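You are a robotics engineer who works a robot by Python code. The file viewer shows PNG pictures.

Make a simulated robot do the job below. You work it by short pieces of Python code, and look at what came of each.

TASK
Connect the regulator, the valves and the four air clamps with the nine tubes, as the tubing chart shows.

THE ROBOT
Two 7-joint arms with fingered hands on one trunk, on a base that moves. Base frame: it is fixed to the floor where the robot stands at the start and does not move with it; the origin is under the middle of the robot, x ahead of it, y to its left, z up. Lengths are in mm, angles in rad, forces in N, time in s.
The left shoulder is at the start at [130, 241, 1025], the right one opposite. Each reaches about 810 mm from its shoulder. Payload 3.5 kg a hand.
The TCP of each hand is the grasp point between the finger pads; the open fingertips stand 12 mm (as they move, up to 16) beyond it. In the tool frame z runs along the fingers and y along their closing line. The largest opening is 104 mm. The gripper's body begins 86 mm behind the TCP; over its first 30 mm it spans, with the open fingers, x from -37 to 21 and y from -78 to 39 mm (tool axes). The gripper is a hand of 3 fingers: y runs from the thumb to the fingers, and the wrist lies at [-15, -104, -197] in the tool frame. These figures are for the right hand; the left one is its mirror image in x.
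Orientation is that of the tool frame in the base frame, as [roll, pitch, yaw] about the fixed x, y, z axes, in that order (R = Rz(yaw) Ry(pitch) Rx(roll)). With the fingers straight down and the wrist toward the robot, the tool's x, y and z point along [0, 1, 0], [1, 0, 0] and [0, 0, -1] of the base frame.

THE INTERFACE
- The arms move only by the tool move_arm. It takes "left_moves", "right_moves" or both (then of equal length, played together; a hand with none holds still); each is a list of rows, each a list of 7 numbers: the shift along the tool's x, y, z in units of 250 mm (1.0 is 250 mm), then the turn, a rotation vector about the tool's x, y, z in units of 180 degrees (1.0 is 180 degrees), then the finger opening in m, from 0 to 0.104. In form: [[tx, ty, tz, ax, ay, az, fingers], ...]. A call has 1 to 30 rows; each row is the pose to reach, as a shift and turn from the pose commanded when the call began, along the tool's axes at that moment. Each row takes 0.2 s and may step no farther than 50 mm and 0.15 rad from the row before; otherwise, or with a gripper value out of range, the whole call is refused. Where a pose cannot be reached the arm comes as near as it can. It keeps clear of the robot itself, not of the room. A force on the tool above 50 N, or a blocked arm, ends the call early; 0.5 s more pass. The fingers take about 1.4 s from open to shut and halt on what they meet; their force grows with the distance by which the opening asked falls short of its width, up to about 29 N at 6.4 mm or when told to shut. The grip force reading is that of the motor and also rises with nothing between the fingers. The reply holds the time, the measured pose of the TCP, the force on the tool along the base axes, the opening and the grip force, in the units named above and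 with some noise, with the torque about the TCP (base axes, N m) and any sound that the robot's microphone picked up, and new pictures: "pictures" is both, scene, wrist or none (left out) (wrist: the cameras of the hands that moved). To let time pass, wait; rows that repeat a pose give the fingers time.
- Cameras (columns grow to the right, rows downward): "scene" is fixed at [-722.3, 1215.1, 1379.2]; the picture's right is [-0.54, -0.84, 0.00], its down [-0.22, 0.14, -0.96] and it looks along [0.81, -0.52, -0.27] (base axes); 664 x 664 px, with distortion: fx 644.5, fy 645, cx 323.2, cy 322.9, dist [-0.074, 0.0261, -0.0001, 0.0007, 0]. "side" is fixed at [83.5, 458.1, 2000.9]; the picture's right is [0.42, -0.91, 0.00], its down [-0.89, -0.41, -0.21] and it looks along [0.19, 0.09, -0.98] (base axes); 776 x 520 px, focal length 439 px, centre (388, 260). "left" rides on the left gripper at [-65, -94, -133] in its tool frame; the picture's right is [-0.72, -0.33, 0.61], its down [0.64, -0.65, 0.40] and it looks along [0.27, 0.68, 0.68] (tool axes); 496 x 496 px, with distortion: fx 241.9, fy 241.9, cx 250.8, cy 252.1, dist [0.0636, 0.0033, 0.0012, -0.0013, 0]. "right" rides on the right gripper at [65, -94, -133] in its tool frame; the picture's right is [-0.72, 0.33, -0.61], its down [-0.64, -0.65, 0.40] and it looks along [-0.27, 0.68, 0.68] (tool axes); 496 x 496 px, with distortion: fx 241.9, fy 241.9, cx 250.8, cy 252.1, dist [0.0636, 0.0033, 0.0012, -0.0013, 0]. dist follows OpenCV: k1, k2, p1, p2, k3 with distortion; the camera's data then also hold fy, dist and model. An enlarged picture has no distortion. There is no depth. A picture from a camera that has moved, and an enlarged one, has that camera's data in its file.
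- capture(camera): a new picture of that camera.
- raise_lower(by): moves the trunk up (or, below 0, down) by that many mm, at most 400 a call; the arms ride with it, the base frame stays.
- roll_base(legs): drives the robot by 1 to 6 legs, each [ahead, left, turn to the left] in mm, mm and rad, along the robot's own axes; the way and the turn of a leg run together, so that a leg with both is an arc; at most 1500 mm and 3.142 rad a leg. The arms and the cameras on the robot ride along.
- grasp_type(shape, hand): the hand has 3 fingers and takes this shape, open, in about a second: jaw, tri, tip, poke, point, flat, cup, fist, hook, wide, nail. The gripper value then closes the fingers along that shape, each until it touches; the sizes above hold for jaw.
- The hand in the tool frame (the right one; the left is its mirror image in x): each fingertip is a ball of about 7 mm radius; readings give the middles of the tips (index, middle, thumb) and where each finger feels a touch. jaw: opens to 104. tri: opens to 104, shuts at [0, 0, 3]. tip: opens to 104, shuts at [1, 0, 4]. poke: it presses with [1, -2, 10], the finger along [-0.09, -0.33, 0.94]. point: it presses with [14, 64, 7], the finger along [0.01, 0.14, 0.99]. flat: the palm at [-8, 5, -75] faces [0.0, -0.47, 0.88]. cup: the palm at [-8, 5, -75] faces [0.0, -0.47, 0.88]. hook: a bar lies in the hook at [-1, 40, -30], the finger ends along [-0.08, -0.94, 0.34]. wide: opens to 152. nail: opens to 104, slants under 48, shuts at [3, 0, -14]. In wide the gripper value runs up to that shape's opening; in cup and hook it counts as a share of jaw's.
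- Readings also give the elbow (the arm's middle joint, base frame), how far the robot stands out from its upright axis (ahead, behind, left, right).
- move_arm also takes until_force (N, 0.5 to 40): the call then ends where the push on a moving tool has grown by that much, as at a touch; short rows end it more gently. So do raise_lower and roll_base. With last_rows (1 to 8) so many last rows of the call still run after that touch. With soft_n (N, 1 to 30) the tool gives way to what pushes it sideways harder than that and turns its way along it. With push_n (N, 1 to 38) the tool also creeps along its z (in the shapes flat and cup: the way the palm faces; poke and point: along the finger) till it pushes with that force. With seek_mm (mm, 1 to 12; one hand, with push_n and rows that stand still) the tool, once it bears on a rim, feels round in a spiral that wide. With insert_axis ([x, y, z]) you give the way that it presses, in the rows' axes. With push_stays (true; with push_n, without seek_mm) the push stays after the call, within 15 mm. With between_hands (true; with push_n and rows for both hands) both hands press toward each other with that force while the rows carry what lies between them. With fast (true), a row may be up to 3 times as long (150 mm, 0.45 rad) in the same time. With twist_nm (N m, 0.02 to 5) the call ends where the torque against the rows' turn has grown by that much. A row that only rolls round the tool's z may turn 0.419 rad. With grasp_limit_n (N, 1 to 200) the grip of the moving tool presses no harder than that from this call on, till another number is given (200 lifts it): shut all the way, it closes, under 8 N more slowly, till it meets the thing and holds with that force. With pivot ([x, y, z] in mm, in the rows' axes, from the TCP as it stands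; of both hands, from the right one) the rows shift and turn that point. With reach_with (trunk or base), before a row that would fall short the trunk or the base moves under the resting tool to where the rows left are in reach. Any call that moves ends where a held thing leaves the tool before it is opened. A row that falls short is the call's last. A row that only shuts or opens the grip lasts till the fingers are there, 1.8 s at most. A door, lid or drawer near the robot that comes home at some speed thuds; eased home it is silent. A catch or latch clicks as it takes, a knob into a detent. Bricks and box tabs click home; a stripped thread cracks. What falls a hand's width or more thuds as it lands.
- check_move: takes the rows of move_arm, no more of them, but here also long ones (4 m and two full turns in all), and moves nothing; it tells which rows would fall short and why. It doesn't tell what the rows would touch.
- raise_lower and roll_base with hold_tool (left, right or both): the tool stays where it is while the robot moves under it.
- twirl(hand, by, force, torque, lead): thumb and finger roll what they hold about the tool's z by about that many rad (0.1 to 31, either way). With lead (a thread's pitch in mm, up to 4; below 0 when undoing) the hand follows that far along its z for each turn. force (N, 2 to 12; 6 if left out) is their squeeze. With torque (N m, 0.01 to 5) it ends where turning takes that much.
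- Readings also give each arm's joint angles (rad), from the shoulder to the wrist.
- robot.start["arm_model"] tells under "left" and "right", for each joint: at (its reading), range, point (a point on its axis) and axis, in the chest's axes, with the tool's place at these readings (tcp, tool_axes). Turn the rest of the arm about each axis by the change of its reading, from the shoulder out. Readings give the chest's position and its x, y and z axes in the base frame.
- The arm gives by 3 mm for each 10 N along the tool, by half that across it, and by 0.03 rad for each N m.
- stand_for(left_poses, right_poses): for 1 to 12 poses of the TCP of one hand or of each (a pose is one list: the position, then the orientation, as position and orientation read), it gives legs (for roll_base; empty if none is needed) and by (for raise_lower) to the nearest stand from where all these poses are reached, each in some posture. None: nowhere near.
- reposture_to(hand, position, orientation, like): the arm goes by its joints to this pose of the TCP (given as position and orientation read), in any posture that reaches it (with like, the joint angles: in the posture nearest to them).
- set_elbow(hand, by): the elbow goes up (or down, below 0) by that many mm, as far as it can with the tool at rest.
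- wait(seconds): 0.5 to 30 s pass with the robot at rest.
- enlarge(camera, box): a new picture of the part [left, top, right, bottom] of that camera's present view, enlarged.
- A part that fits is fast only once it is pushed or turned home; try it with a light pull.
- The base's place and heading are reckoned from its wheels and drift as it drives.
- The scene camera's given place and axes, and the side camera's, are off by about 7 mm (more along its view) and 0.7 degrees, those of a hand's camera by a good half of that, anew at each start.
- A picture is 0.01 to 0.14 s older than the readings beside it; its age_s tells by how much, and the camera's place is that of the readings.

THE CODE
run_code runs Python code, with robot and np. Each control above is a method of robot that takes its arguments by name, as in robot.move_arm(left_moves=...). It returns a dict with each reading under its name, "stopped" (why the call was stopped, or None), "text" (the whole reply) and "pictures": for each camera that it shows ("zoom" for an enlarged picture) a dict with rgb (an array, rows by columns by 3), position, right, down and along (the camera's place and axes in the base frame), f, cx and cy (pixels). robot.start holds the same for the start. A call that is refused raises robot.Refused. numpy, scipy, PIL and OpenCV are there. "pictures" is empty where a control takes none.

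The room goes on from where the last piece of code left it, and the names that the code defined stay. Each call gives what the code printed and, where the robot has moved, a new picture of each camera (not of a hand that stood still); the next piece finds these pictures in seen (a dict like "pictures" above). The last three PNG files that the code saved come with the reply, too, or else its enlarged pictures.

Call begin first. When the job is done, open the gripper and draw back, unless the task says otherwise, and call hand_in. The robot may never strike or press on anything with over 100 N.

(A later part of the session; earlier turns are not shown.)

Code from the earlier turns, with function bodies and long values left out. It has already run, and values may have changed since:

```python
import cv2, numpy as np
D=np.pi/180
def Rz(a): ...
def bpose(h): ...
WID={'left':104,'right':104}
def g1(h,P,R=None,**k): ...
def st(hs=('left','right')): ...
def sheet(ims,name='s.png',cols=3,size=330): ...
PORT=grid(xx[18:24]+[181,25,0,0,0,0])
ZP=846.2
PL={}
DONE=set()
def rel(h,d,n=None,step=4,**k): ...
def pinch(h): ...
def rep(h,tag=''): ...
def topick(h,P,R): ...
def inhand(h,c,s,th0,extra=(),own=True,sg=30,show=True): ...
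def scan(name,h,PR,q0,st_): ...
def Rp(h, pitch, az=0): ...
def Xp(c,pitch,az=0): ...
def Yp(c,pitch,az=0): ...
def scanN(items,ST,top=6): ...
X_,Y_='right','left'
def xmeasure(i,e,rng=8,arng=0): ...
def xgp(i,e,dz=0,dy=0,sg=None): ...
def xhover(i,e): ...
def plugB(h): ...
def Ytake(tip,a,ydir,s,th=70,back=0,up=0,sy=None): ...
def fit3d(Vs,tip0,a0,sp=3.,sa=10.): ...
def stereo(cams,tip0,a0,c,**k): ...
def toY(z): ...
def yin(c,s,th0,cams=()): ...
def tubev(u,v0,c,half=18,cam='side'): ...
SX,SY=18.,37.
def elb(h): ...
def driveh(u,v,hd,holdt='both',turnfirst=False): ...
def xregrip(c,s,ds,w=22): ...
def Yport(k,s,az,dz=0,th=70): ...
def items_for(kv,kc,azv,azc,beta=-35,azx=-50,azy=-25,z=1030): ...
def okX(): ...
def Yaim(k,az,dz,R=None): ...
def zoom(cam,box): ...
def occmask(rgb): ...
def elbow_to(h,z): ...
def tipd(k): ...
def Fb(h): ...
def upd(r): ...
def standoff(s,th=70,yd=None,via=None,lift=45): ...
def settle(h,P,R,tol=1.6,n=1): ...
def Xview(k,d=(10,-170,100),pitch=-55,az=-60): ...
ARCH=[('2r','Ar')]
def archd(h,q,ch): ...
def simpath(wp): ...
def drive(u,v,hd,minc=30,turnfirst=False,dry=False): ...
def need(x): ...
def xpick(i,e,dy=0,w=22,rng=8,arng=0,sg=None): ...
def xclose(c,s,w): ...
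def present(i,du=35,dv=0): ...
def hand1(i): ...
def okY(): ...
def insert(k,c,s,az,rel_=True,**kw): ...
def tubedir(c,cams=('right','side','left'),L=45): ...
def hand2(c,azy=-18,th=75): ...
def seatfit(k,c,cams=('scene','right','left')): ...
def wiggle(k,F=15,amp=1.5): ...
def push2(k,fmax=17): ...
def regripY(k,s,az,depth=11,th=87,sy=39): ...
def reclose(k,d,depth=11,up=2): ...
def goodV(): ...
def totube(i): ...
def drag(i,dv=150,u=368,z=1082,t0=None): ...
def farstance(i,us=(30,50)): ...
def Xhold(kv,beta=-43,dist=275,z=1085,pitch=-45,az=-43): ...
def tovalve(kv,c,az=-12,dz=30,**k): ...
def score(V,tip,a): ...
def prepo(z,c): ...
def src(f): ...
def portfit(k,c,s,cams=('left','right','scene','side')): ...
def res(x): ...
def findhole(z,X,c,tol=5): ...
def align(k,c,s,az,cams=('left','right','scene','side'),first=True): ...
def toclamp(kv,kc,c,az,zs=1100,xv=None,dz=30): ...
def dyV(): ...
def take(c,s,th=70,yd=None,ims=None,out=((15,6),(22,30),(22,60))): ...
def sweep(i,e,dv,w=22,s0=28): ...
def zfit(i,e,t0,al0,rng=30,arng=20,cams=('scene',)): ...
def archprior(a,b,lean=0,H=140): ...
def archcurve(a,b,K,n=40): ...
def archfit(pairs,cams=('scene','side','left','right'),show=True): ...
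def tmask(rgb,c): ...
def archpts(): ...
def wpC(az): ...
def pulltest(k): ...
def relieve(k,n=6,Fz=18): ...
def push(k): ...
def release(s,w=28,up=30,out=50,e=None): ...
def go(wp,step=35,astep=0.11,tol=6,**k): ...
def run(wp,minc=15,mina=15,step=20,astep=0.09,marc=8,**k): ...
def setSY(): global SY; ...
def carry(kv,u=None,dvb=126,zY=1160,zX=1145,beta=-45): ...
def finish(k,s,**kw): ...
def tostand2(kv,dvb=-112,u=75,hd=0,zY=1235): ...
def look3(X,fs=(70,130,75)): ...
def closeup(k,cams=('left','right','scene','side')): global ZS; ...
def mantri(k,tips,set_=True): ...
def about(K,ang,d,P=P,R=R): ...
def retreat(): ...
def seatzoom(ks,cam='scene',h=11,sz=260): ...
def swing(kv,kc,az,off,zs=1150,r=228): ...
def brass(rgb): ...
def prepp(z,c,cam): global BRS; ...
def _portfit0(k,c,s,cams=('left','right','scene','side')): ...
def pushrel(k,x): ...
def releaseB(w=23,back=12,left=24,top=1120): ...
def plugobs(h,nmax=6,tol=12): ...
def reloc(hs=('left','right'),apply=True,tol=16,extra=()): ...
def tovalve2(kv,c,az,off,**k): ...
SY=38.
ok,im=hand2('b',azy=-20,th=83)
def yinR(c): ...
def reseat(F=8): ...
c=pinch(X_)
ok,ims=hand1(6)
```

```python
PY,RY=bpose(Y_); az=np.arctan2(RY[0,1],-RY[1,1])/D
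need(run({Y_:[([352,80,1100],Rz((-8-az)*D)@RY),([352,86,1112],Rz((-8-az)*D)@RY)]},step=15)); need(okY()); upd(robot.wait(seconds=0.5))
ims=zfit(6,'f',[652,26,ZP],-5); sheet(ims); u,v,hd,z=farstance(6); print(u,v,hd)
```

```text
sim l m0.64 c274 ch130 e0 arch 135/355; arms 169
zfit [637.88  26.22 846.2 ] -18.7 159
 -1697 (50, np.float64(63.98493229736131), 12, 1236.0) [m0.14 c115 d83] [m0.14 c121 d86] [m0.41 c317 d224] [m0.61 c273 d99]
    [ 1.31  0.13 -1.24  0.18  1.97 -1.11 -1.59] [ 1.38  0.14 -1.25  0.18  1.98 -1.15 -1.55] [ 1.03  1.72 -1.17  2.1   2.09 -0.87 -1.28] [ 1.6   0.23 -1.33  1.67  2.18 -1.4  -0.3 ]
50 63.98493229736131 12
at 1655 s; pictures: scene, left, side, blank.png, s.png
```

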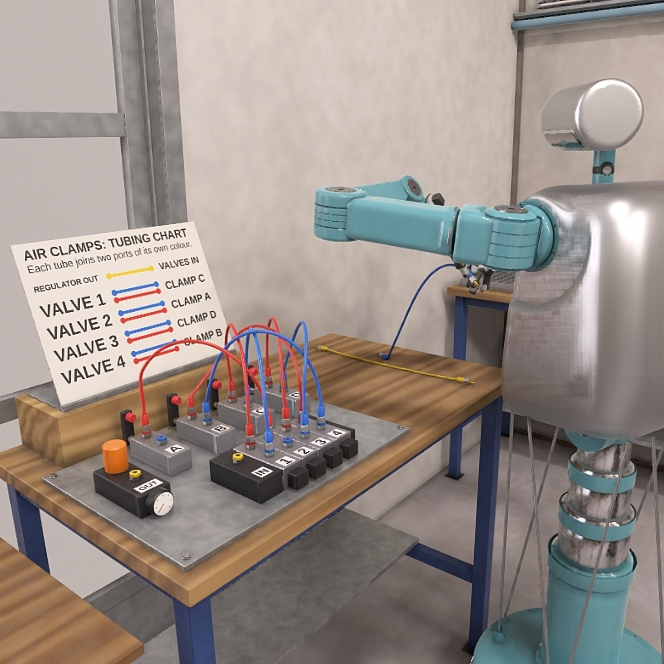

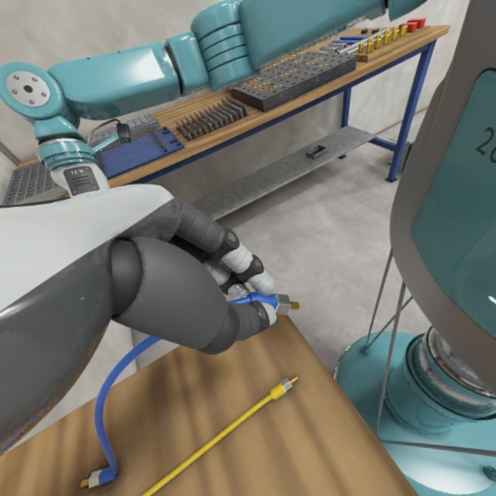

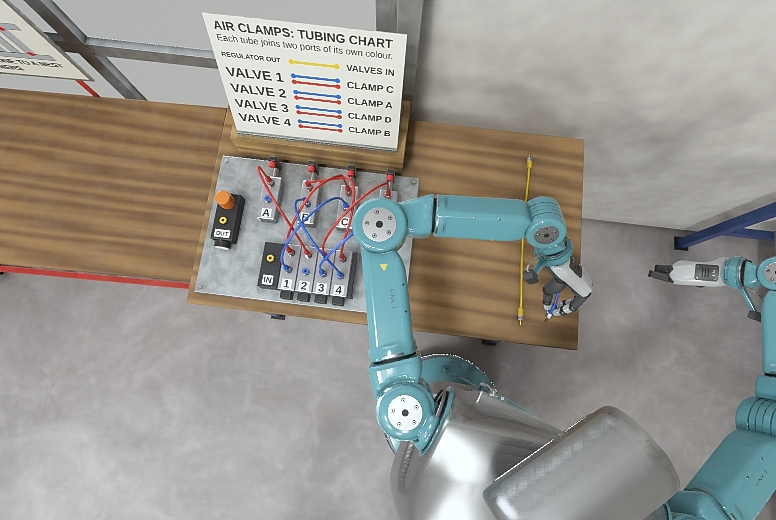

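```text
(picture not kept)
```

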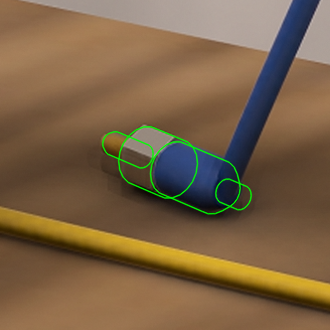

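```python
PL[6,'f']=(np.array([639.,24.,ZP]),-17.); u,v,hd,z=farstance(6,us=(20,40)); need(driveh(u,v,hd)); need(okY())
ok,ims=xpick(6,'f',sg=20,rng=16,arng=18); print(ok); sheet(ims); rep(Y_)
```

```text
63 (20, np.float64(94.0), 5, 1236.0) [m0.79 c103 d112] [m0.70 c143 d107] [m0.67 c317 d218] [m0.63 c273 d105]
    [ 1.17  0.39 -1.28  0.92  1.65 -0.89 -0.91] [ 1.27  0.32 -1.23  0.73  1.71 -1.   -1.01] [ 1.06  1.42 -1.05  1.84  2.01 -1.09 -1.29] [ 1.6   0.27 -1.32  1.62  2.16 -1.38 -0.28]
base [19.5 88.   5.1] None
  sim r m0.60 c53 ch99 e0 arch 509/399; arms 148
 plug [641.6  17.6 846.2] -17.8 score 524 moved [ 2.6 -6.4]
 touch [622.9  23.4 847.9] [[6.3, 14.0, -5.6], None, None]
 shut at z 847.7 gap 22.6 [[2.7, 6.2, -12.8], None, [2.2, -8.0, -13.9]]
 inhand right s 18.9 out 4.1 y 0.2 th -0.8 be 0.8 score [413]
True
 t 1672.0 pinch [ 348.7   80.9 1107.4] F [-0.5, 0.6, 0.1] w 3.9 g 14.0 [-8.9, 6.8, 4.7] [9.1, 9.3, 4.4] [0.0, -9.7, 3.7] T [[-5.4, 4.7, 4.6], [6.8, 6.0, 4.0], [0.5, -5.1, 2.7]]
at 1672 s; pictures: scene, right, side, blank.png, s.png
```

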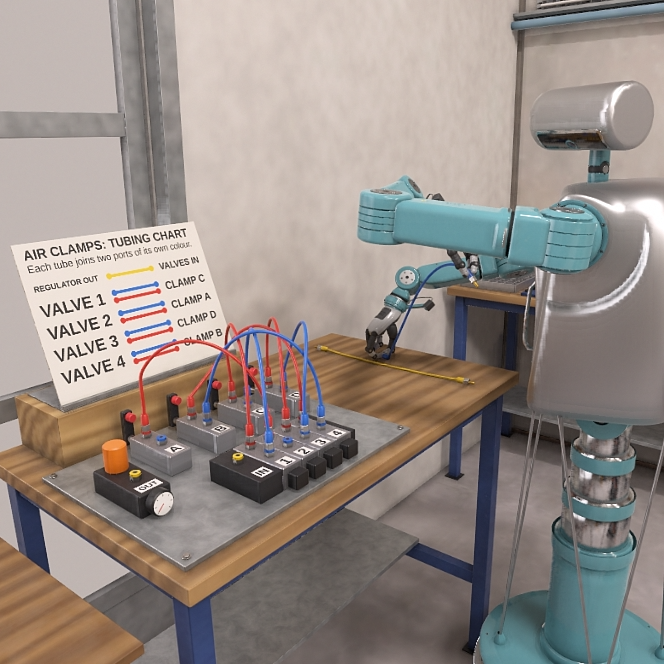

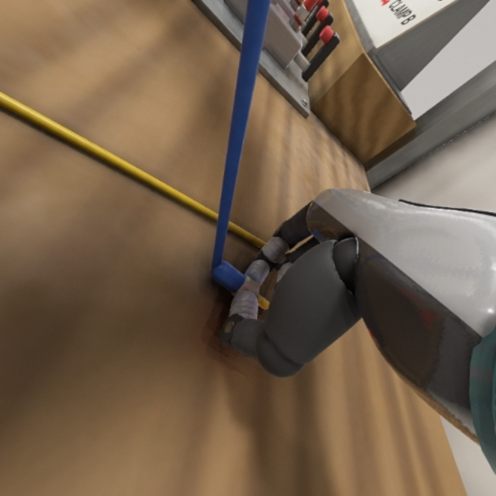

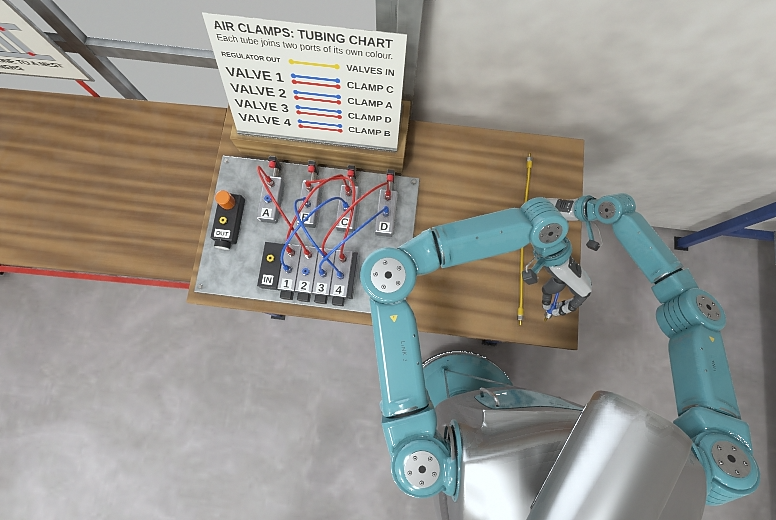

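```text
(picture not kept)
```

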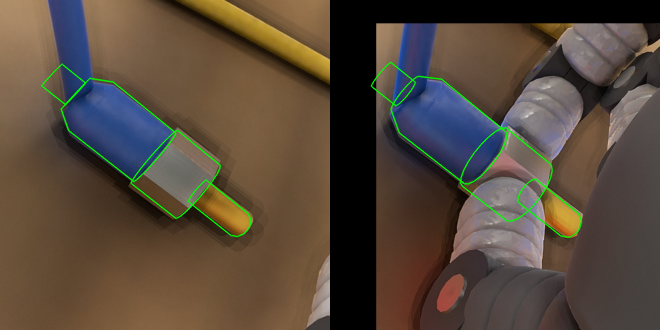

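```python
carry('2b',zY=1165,zX=1150); ims=yin('b',1,74)
for az in(-10,0,10):
    P,R=Yaim('2b',az,-14); simpath({Y_:[(P+[0,0,200],R),(P,R)],X_:[Xhold('2b',z=1135,dist=255),Xhold('2b',z=1130,dist=255)]})
sheet(ims); st(); rep(Y_); rep(X_)
```

```text
sim r m0.65 c79 ch121 e0 arch 512/390; l m0.48 c298 ch109 e0 arch 171/271; arms 184
base [-24.5  90.7  19.3] None
 elbow left [ 218.  464. 1282.]
 drive c158 a119 base [-30.5 513.8  20.5] None
reloc {'left': ['2b', '3b', '3r', '4b', '4r', 'Cb', 'Cr'], 'right': ['2b', 'Ab', 'OUT', '4r', '4b', '3b', '2r', 'Bb', '1r']} [-4.3  5.7 -0.1] yaw mrad 9.0 res [ 0.4  0.2  0.1  0.6  0.1  0.4  3.6 10.9  0.2  0.2  1.   0.4  0.6  0.7  0.7  2.1]
 inhand left s 35.6 out -1.5 y 0.3 th 77.0 be 3.4 score [81]
  sim l m0.54 c47 ch98 e0 arch 71/-2; r m0.67 c160 ch177 e0 arch 229/85; arms 239
  sim l m0.52 c47 ch97 e0 arch 77/-2; r m0.66 c160 ch176 e0 arch 229/85; arms 232
  sim l m0.52 c47 ch97 e0 arch 83/-4; r m0.66 c160 ch176 e0 arch 229/85; arms 227
left [ 391.2  646.3 1169.1] F [-0.1, 0.0, -0.3] w 3.2 g 14.3 q [ 1.82  0.19 -1.33  1.21  2.21 -1.58 -1.31] m0.43 c287
right [ 591.8  453.7 1139.7] F [0.4, 0.7, 0.1] w 7.1 g 28.8 q [ 1.44  0.91 -0.96  1.17  2.   -1.35  0.  ] m0.66 c159
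 t 1685.0 pinch [ 391.3  645.1 1165. ] F [-0.1, 0.0, -0.3] w 3.2 g 14.3 [-10.7, 7.5, 4.3] [8.6, 8.2, 4.1] [-3.2, -8.9, 2.8] T [[-6.1, 5.4, 4.1], [5.4, 7.0, 3.7], [-0.5, -4.1, 2.7]]
 t 1685.0 pinch [ 597.2  448.5 1152.7] F [0.4, 0.7, 0.1] w 7.1 g 28.8 [2.7, 9.8, -14.2]  [3.2, -13.0, -14.6] T [[1.6, 4.3, -11.7], None, [2.8, -7.7, -14.1]]
at 1685 s; pictures: scene, right, left, side, blank.png, s.png
```

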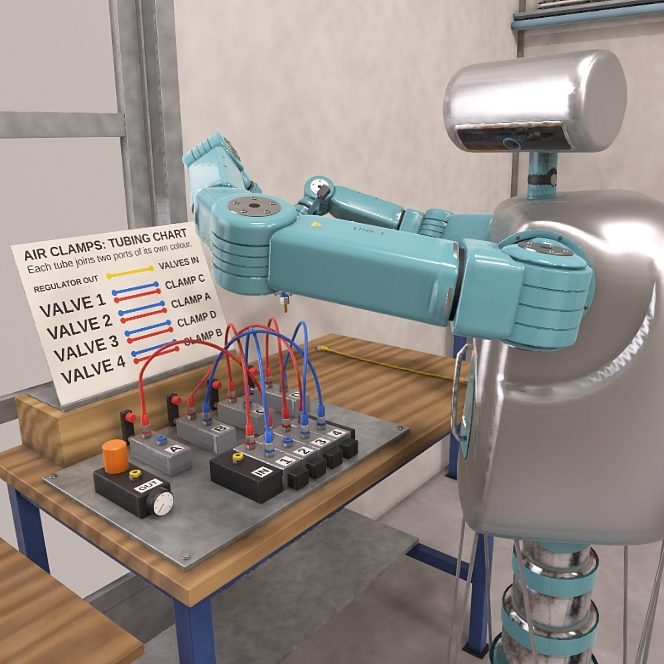

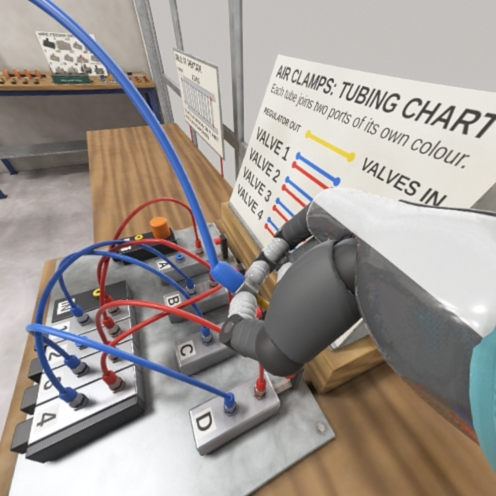

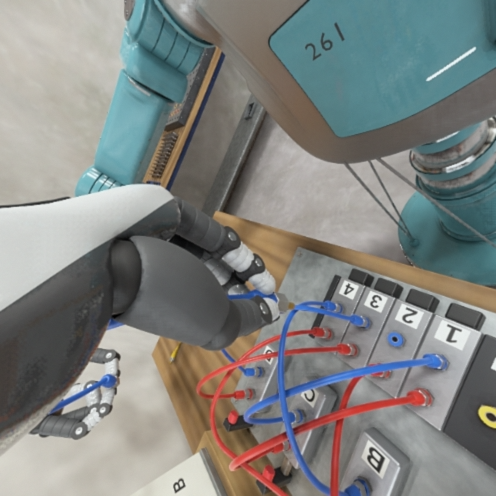

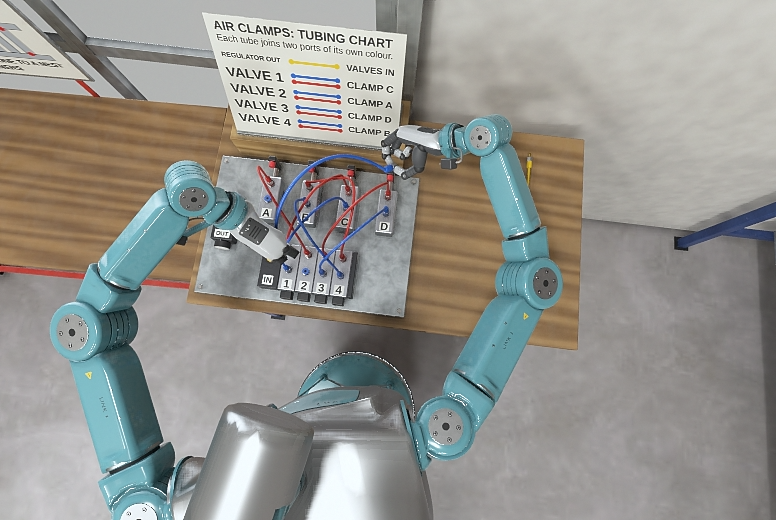

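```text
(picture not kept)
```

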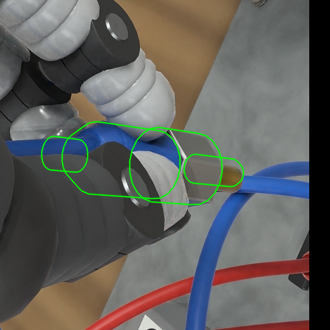

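```python
SY=36; az=-4
ims=tovalve2('2b','b',az,[-22,0,0],z=1130,dist=250); sheet(ims); look3(PORT['2b']+[30,-20,100])
```

```text
inhand left s 35.5 out -1.5 y 0.3 th 76.8 be 3.4 score [79]
  sim l m0.52 c269 ch99 e0 arch 261/118; r m0.68 c162 ch178 e0 arch 226/82; arms 238
 elbow left [ 164.  948. 1289.]
  sim l m0.76 c171 ch121 e0 arch 180/49; r m0.73 c167 ch178 e0 arch 226/81; arms 234
 elbow left [ 165.  952. 1236.]
 t 1691.0 pinch [ 375.4  646.5 1045.8] F [-0.5, -0.2, 0.8] w 3.5 g 14.2 [-10.7, 7.5, 4.3] [8.6, 8.2, 4.1] [-3.3, -9.7, 1.8] T [[-6.1, 6.4, 4.4], [6.5, 6.3, 3.4], [-3.0, -5.1, 3.6]]
  sim l m0.78 c91 ch118 e0 arch 107/9; arms 241
 elbow left [ 173.  940. 1196.]
 t 1694.8 pinch [390.8 646.4 967.1] F [-0.7, 0.4, 0.0] w 3.7 g 13.5 [-10.7, 7.5, 4.3] [8.6, 8.2, 4.1] [-2.8, -10.5, 2.1] T [[-5.8, 6.0, 5.4], [6.1, 5.7, 3.5], [-1.1, -4.2, 2.7]]
 portfit 2b tip-port [ 3.6  2.  28.6] tilt [5.9 2.8] s 37.0 [ 0.2 -1.5] left[ 0.9 -0.5] right- scene[0.1 0.1] [142, 152, 222]
at 1696 s; pictures: scene, right, left, side, s.png, blank.png, a.png
```

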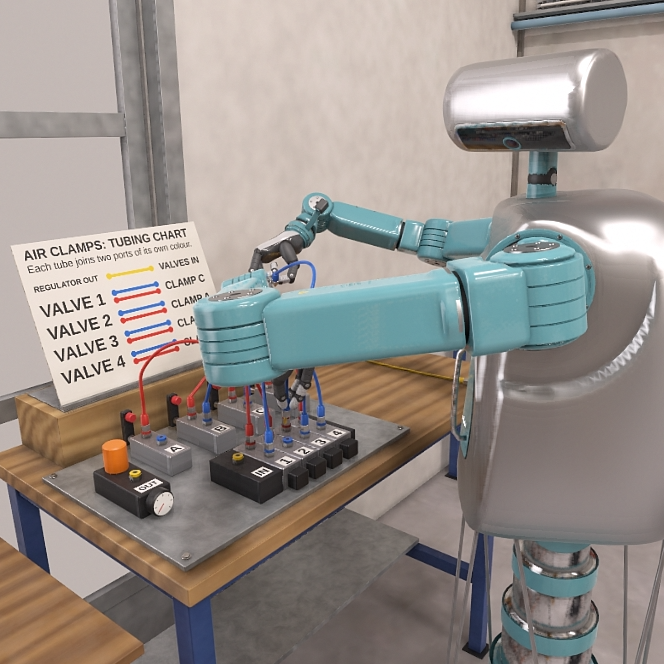

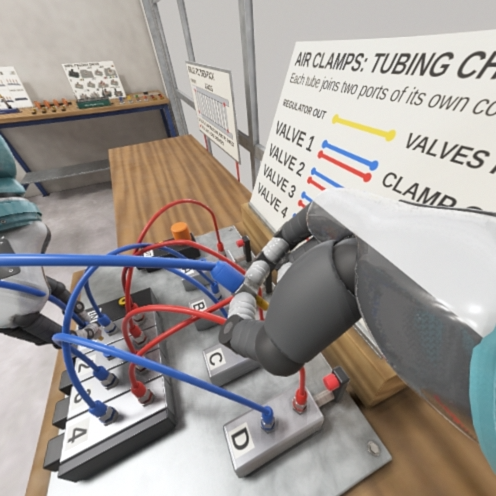

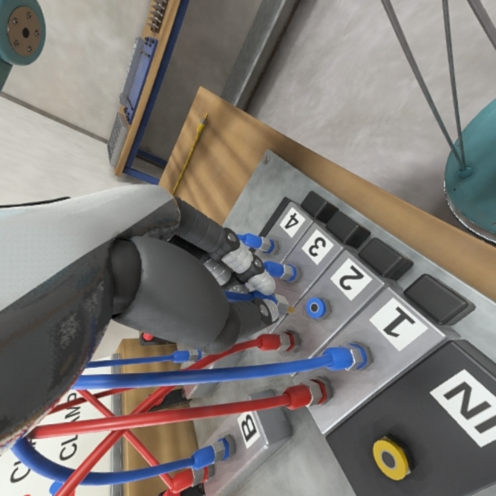

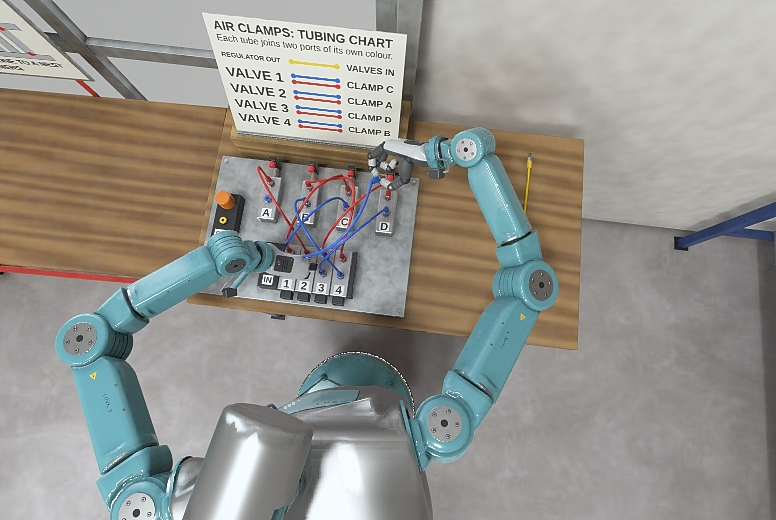

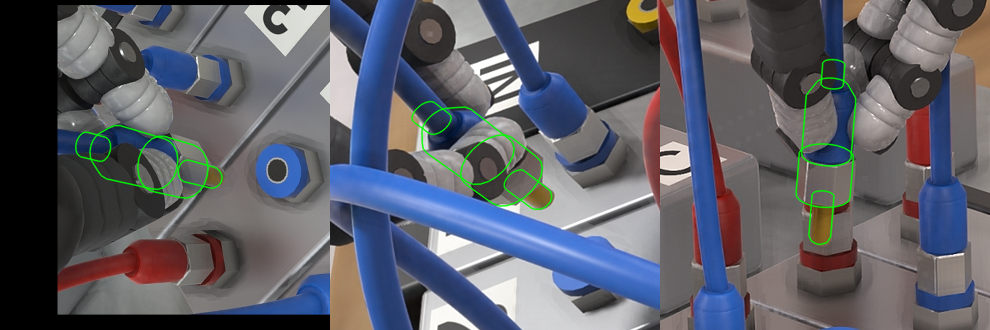

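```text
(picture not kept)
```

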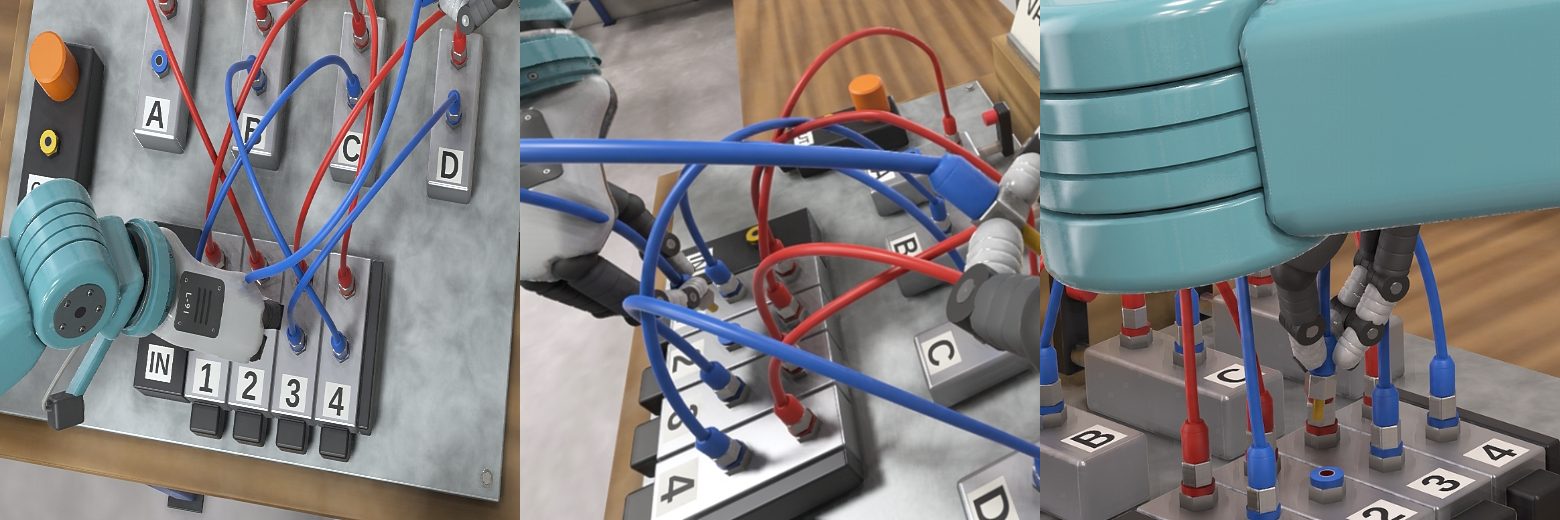

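```python
ims=align('2b','b',1,az,cams=('left','right','scene')); rep(Y_); sheet(ims); closeup('2b',('left','right','scene'))
```

```text
portfit 2b tip-port [ 0.7 -2.  13.5] tilt [-0.4 -0.2] s 39.8 [ 1.1 -0.2] left[-0.8 -0.7] scene[0.1 0.1] [137, 254]
 portfit 2b tip-port [-1.5  0.7 15. ] tilt [-1.3 -0.1] s 38.7 [ 2.3 -0.1] left[0.3 0.6] scene[ 0. -0.] [153, 246]
 portfit 2b tip-port [ 0.8 -0.4 12.4] tilt [-0.4 -0.8] s 38.4 [1.5 0.3] left[ 0.1 -0.2] scene[ 0. -0.] [136, 249]
 t 1699.9 pinch [393.9 647.6 952.8] F [-1.1, 0.6, -0.7] w 4.4 g 14.4 [-9.4, 8.1, 4.0] [8.6, 8.2, 4.1] [-2.8, -10.5, 2.1] T [[-5.8, 5.4, 4.2], [5.6, 4.7, 2.5], [-0.7, -4.7, 2.3]]
left hole [248.7 214. ] tip(model) [200.6 203.6] 0.98
right hole [226.3 230.9] tip(model) [206.6 206. ] None
scene hole [204.2 271. ] tip(model) [200.2 209.2] 0.98
at 1700 s; pictures: scene, left, side, s.png, blank.png, a.png
```

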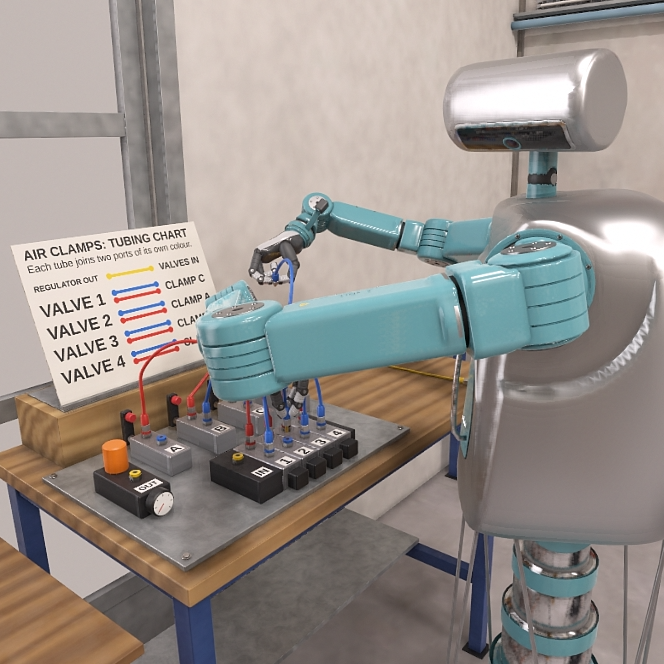

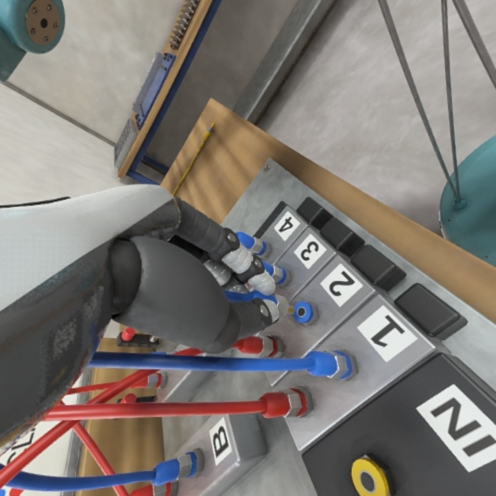

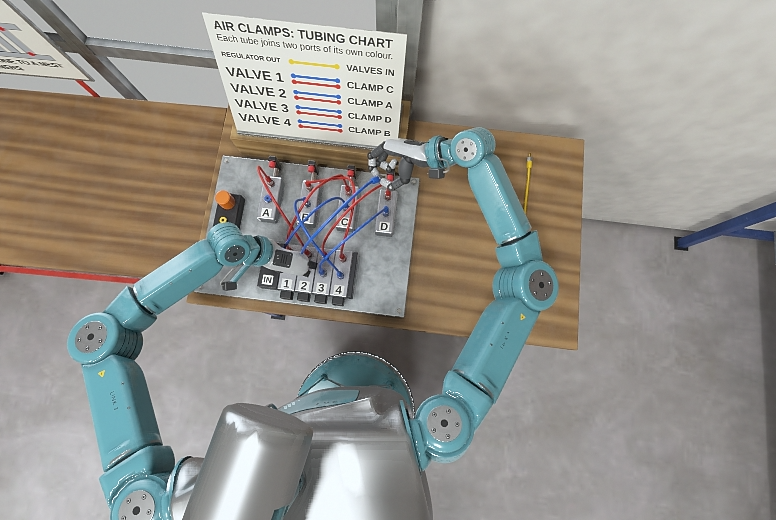

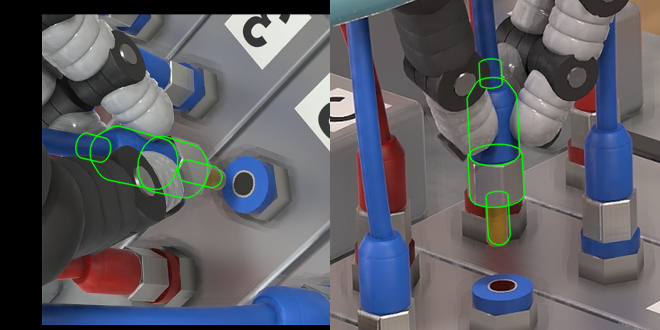

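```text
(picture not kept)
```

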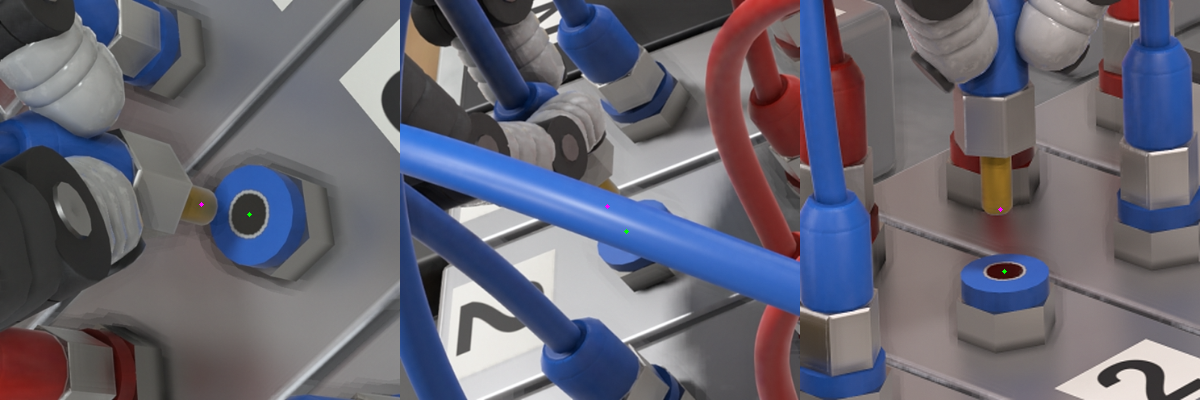

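```python
x=mantri('2b',{'left':(204,208),'scene':(198,208)})
ok=np.hypot(*x[:2])<2.5 and pushrel('2b',x); print(ok)
if ok:
    print(pulltest('2b')); DONE.add('2b'); reseat(); ok=release(1,w=24); print(ok)
rep(Y_); sheet(seatfit('2b','b',('scene','left')))
```

```text
tip [ 0.2   1.1  13.37] res [ 0.01 -0.15 -0.16  0.03]
 entry None [ 0.3 -1.  -4.5] [-1.2  0.8  3.3]
  HEARD snap
 push depth/N -6/4 -7/4 -8/6 -9/8 -12/11 -15/8 -15/9 -15/13 [-0.7  3.1 13. ] [-0.01, -0.03, 0.02]
True
 pull -5.1 N (peak -4.2), tip depth -14.1
True
 reseat 9 N
  sim l m0.72 c70 ch119 e0 arch 94/12; arms 260
True
 t 1718.5 pinch [341.7 652.6 991.7] F [-0.3, -0.7, 0.9] w 23.9 g 0.1 [-8.9, 19.3, 4.1] [8.8, 18.4, 4.6] [-1.4, -20.0, 2.6] T None
at 1719 s; pictures: scene, left, side, blank.png, s.png
```

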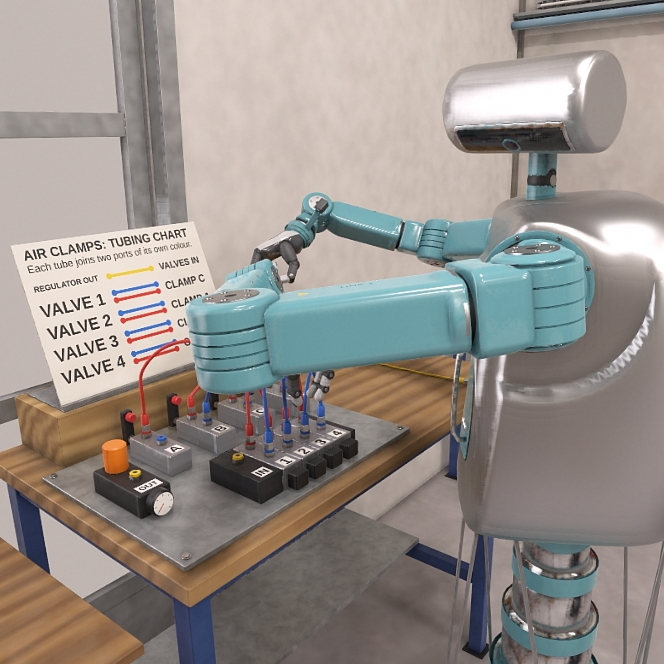

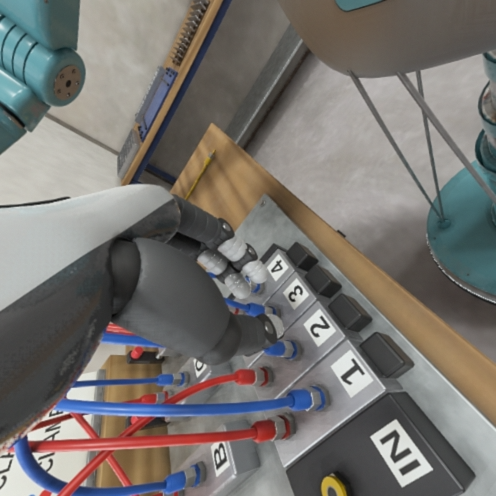

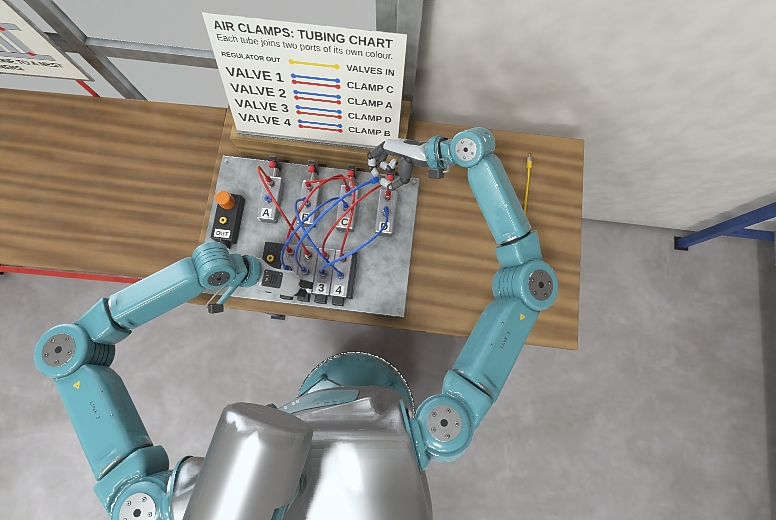

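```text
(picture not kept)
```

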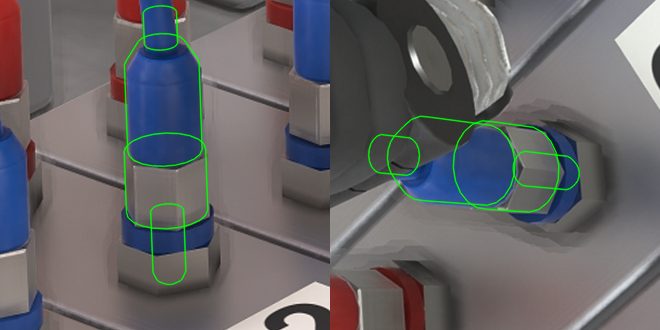

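```python
tostand2('2b',dvb=-85,u=50,hd=-2,zY=1245); d=tubedir('b'); ims=inhand(X_,'b',-1,0,sg=SX); st()
SY=38.
ok,im=hand2('b',azy=-22,th=83); ims+=im; print(ok,dyV())
if ok: ims+=yinR('b')
sheet(ims)
```

```text
sim l m0.23 c147 ch44 e9 arch 172/70; arms 221
NOT RUN left hand would fall short: row 6 (row 6: the arm is stretched; short by 7.0 mm and 0.0 rad; the last pose is in reach with the trunk moved by 50.0 mm; with reach_with the robot looks for a place from which the rows are in reach)
Traceback (most recent call last):
  File "code199", line 1, in <module>
    tostand2('2b',dvb=-85,u=50,hd=-2,zY=1245); d=tubedir('b'); ims=inhand(X_,'b',-1,0,sg=SX); st()
    ~~~~~~~~^^^^^^^^^^^^^^^^^^^^^^^^^^^^^^^^^
  File "code149", line 3, in tostand2
    need(run({Y_:[Yp([c[0]-4,c[1]+5,1170],18,-12),Yp([420+du*.8,v+10,zY-10],15,-12),Yp([505+du*.5,v+15,zY],12,-15)]},step=30)); need(driveh(u,v+dvb,hd)); reloc(); need(okX())
    ~~~~^^^^^^^^^^^^^^^^^^^^^^^^^^^^^^^^^^^^^^^^^^^^^^^^^^^^^^^^^^^^^^^^^^^^^^^^^^^^^^^^^^^^^^^^^^^^^^^^^^^^^^^^^^^^^^^^^^^^^^
  File "code71", line 34, in need
    if not x: raise RuntimeError('step failed')
              ^^^^^^^^^^^^^^^^^^^^^^^^^^^^^^^^^
RuntimeError: step failed
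at 1719 s; pictures: scene, side
```

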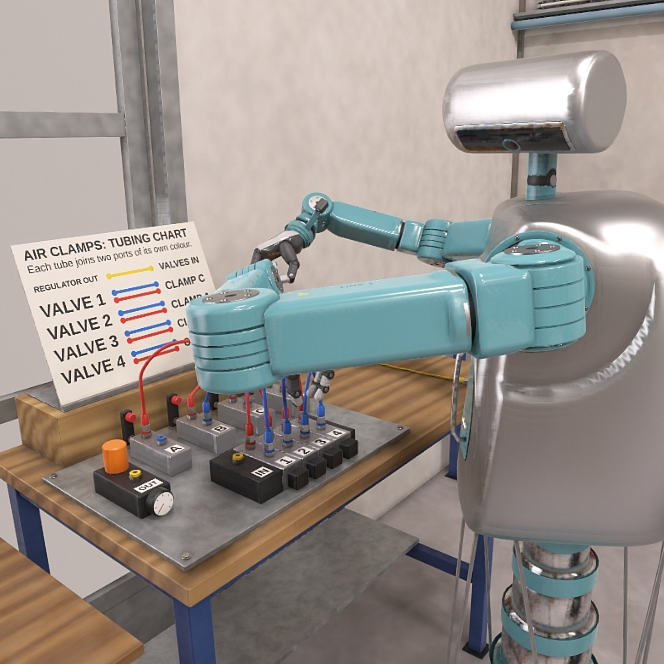

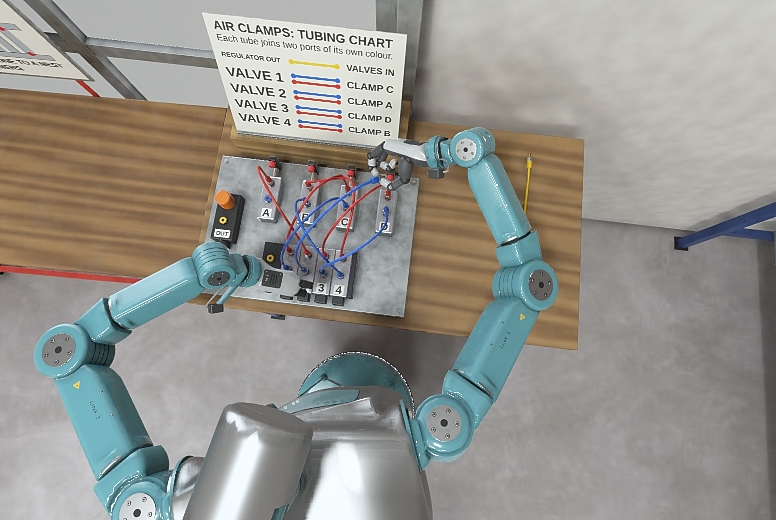

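```python
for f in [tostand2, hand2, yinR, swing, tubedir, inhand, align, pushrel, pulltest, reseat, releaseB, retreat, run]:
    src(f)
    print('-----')
st()
```

```text
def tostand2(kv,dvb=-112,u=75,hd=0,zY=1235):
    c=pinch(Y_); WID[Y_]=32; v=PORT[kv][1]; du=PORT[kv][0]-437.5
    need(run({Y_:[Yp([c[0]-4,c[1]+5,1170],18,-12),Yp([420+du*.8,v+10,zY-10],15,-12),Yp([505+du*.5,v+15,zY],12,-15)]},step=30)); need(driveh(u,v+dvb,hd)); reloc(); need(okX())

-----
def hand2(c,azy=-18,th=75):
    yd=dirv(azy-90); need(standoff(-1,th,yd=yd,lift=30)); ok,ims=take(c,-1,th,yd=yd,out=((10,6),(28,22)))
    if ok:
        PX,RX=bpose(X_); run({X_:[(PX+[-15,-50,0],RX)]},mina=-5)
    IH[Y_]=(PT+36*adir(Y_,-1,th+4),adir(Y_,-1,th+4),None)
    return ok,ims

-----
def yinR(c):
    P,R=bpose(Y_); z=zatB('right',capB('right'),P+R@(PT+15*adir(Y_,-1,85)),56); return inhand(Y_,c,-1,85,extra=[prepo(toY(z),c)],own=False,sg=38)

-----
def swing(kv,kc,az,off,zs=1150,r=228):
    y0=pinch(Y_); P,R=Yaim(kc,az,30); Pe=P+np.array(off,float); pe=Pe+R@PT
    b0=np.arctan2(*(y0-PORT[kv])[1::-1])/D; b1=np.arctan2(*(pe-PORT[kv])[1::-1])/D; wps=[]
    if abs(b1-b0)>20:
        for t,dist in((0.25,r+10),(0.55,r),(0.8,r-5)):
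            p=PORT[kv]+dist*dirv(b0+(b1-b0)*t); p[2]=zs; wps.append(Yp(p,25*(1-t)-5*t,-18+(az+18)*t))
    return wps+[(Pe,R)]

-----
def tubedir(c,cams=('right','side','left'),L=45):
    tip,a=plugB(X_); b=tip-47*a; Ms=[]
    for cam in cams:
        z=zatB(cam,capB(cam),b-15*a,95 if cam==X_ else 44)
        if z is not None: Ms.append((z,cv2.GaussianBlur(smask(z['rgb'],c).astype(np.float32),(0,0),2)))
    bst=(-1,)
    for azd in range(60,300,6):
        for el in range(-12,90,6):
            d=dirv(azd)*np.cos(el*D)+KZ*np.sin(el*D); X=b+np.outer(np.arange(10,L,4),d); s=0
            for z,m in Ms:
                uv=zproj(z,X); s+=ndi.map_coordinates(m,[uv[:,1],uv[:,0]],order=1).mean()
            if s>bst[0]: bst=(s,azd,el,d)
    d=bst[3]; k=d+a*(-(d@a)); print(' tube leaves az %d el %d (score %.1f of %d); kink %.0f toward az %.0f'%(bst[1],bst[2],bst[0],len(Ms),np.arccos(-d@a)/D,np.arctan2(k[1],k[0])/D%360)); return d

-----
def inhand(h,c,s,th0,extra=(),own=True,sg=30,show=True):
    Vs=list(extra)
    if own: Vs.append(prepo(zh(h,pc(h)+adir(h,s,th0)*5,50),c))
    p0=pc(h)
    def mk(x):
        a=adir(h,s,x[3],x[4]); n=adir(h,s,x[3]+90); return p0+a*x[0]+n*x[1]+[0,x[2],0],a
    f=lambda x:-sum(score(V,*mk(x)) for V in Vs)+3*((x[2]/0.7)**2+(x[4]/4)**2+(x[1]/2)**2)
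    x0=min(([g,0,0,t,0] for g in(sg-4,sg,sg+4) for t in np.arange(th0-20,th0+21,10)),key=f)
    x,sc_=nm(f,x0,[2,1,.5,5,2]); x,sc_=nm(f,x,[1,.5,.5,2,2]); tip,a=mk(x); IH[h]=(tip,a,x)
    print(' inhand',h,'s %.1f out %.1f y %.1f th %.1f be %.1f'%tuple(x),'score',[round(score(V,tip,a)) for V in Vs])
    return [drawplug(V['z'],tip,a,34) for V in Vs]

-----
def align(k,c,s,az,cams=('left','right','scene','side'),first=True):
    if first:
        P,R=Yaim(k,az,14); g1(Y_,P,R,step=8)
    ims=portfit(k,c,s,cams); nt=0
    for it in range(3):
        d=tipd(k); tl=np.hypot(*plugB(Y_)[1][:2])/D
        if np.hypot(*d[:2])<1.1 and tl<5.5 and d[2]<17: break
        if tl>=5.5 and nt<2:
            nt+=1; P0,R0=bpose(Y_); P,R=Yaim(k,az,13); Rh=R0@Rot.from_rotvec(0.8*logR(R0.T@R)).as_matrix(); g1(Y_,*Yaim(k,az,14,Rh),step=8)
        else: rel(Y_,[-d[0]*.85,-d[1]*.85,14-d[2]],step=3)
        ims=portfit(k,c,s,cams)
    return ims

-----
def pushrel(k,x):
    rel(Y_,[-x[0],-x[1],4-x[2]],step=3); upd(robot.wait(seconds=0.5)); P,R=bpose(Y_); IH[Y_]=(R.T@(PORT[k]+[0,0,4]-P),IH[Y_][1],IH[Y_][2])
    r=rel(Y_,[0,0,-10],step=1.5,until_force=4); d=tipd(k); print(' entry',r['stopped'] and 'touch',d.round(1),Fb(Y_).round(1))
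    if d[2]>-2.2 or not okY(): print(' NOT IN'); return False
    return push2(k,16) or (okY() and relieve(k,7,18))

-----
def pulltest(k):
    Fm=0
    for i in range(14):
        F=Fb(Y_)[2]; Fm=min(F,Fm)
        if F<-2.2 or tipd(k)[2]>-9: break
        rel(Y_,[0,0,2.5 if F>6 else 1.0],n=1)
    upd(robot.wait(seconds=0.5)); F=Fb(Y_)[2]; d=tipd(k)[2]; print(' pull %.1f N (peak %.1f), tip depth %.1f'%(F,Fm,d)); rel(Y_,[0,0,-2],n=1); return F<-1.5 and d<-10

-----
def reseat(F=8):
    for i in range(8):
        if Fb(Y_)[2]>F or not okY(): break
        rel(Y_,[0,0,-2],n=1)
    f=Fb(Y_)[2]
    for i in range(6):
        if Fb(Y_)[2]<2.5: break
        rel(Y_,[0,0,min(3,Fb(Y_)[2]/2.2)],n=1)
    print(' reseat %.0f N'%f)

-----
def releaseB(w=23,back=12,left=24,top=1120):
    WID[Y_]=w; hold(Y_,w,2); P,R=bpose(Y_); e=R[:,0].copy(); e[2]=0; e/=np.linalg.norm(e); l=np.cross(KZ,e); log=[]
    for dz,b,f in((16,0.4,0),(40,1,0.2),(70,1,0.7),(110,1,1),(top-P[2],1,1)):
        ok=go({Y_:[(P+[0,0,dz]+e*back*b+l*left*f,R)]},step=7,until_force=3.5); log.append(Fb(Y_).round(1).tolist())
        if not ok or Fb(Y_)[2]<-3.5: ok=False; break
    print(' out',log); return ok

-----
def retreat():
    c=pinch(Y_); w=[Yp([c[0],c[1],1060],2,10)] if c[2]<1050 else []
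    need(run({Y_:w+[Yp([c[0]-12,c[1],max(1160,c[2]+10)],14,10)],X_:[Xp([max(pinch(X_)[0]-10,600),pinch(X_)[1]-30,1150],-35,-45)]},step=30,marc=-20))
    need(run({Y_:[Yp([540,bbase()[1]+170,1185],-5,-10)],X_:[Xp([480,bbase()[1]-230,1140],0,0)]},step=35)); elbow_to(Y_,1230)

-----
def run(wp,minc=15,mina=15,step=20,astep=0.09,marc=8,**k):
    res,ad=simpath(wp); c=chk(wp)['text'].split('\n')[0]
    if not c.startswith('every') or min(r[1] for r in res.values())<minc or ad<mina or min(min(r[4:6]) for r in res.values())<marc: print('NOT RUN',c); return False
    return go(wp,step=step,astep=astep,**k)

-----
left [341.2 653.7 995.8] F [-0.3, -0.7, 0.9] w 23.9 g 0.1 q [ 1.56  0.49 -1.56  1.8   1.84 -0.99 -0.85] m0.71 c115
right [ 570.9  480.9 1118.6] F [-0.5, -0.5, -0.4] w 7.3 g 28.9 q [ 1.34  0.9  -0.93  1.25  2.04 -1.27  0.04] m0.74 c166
at 1719 s; pictures: none, as the robot has not moved
```

```python
tostand2('2b',dvb=-85,u=50,hd=-2,zY=1230)
st(); d=tubedir('b')
```

```text
sim l m0.16 c149 ch35 e2 arch 174/70; arms 210
base [-33.9 515.   21.1] None
reloc {'left': ['3b', '4r', '4b', 'Br', 'Cr', 'Dr'], 'right': ['4r', '3r', '3b', '2b', '1r', '1b']} [-0.9 -0.2 -0.1] yaw mrad 0.8 res [ 1.8  1.4 10.3  0.7  0.2  1.1  0.7  0.7  0.3  0.3  2.5  0.6]
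left [ 479.5  657.3 1233.6] F [-0.4, 0.3, -0.6] w 30.2 g 0.0 q [ 2.02 -0.26 -1.4   0.15  2.24 -1.79 -1.63] m0.11 c345
right [ 570.   480.6 1118.8] F [0.8, 0.5, -0.4] w 7.3 g 29.0 q [ 1.33  0.9  -0.94  1.25  2.05 -1.27  0.04] m0.74 c166
 tube leaves az 138 el 24 (score 2.6 of 3); kink 20 toward az 137
at 1723 s; pictures: scene, left, side, blank.png
```

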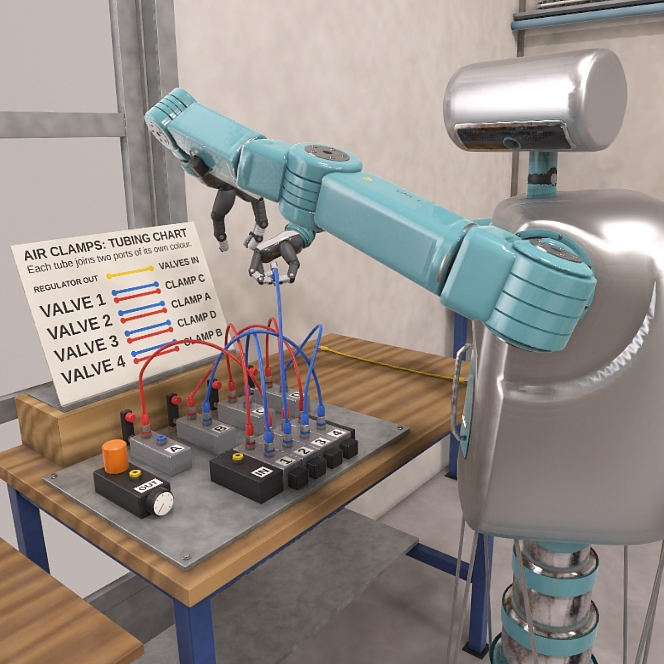

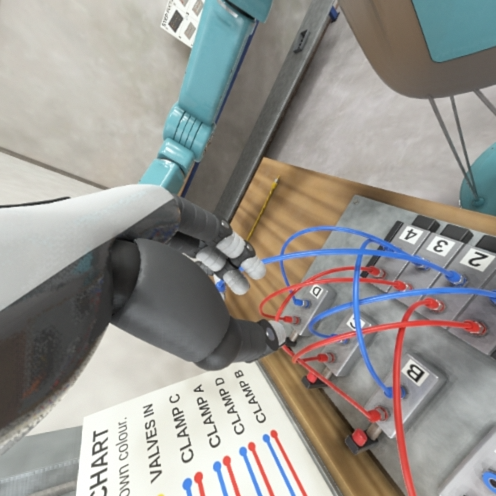

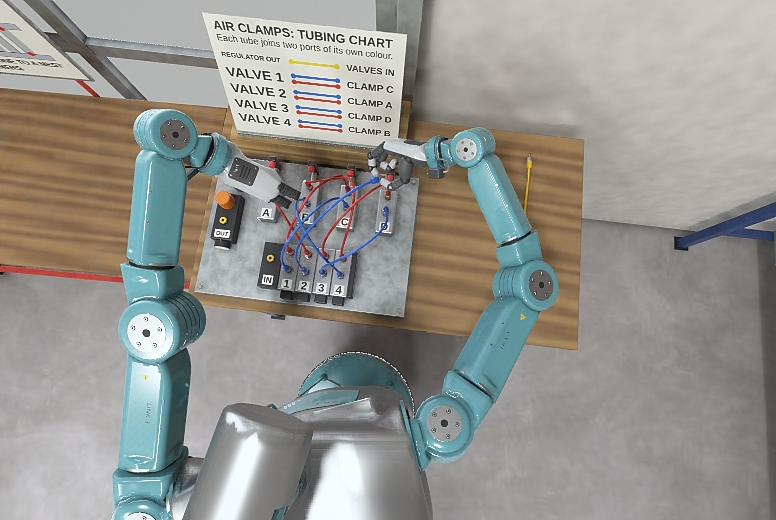

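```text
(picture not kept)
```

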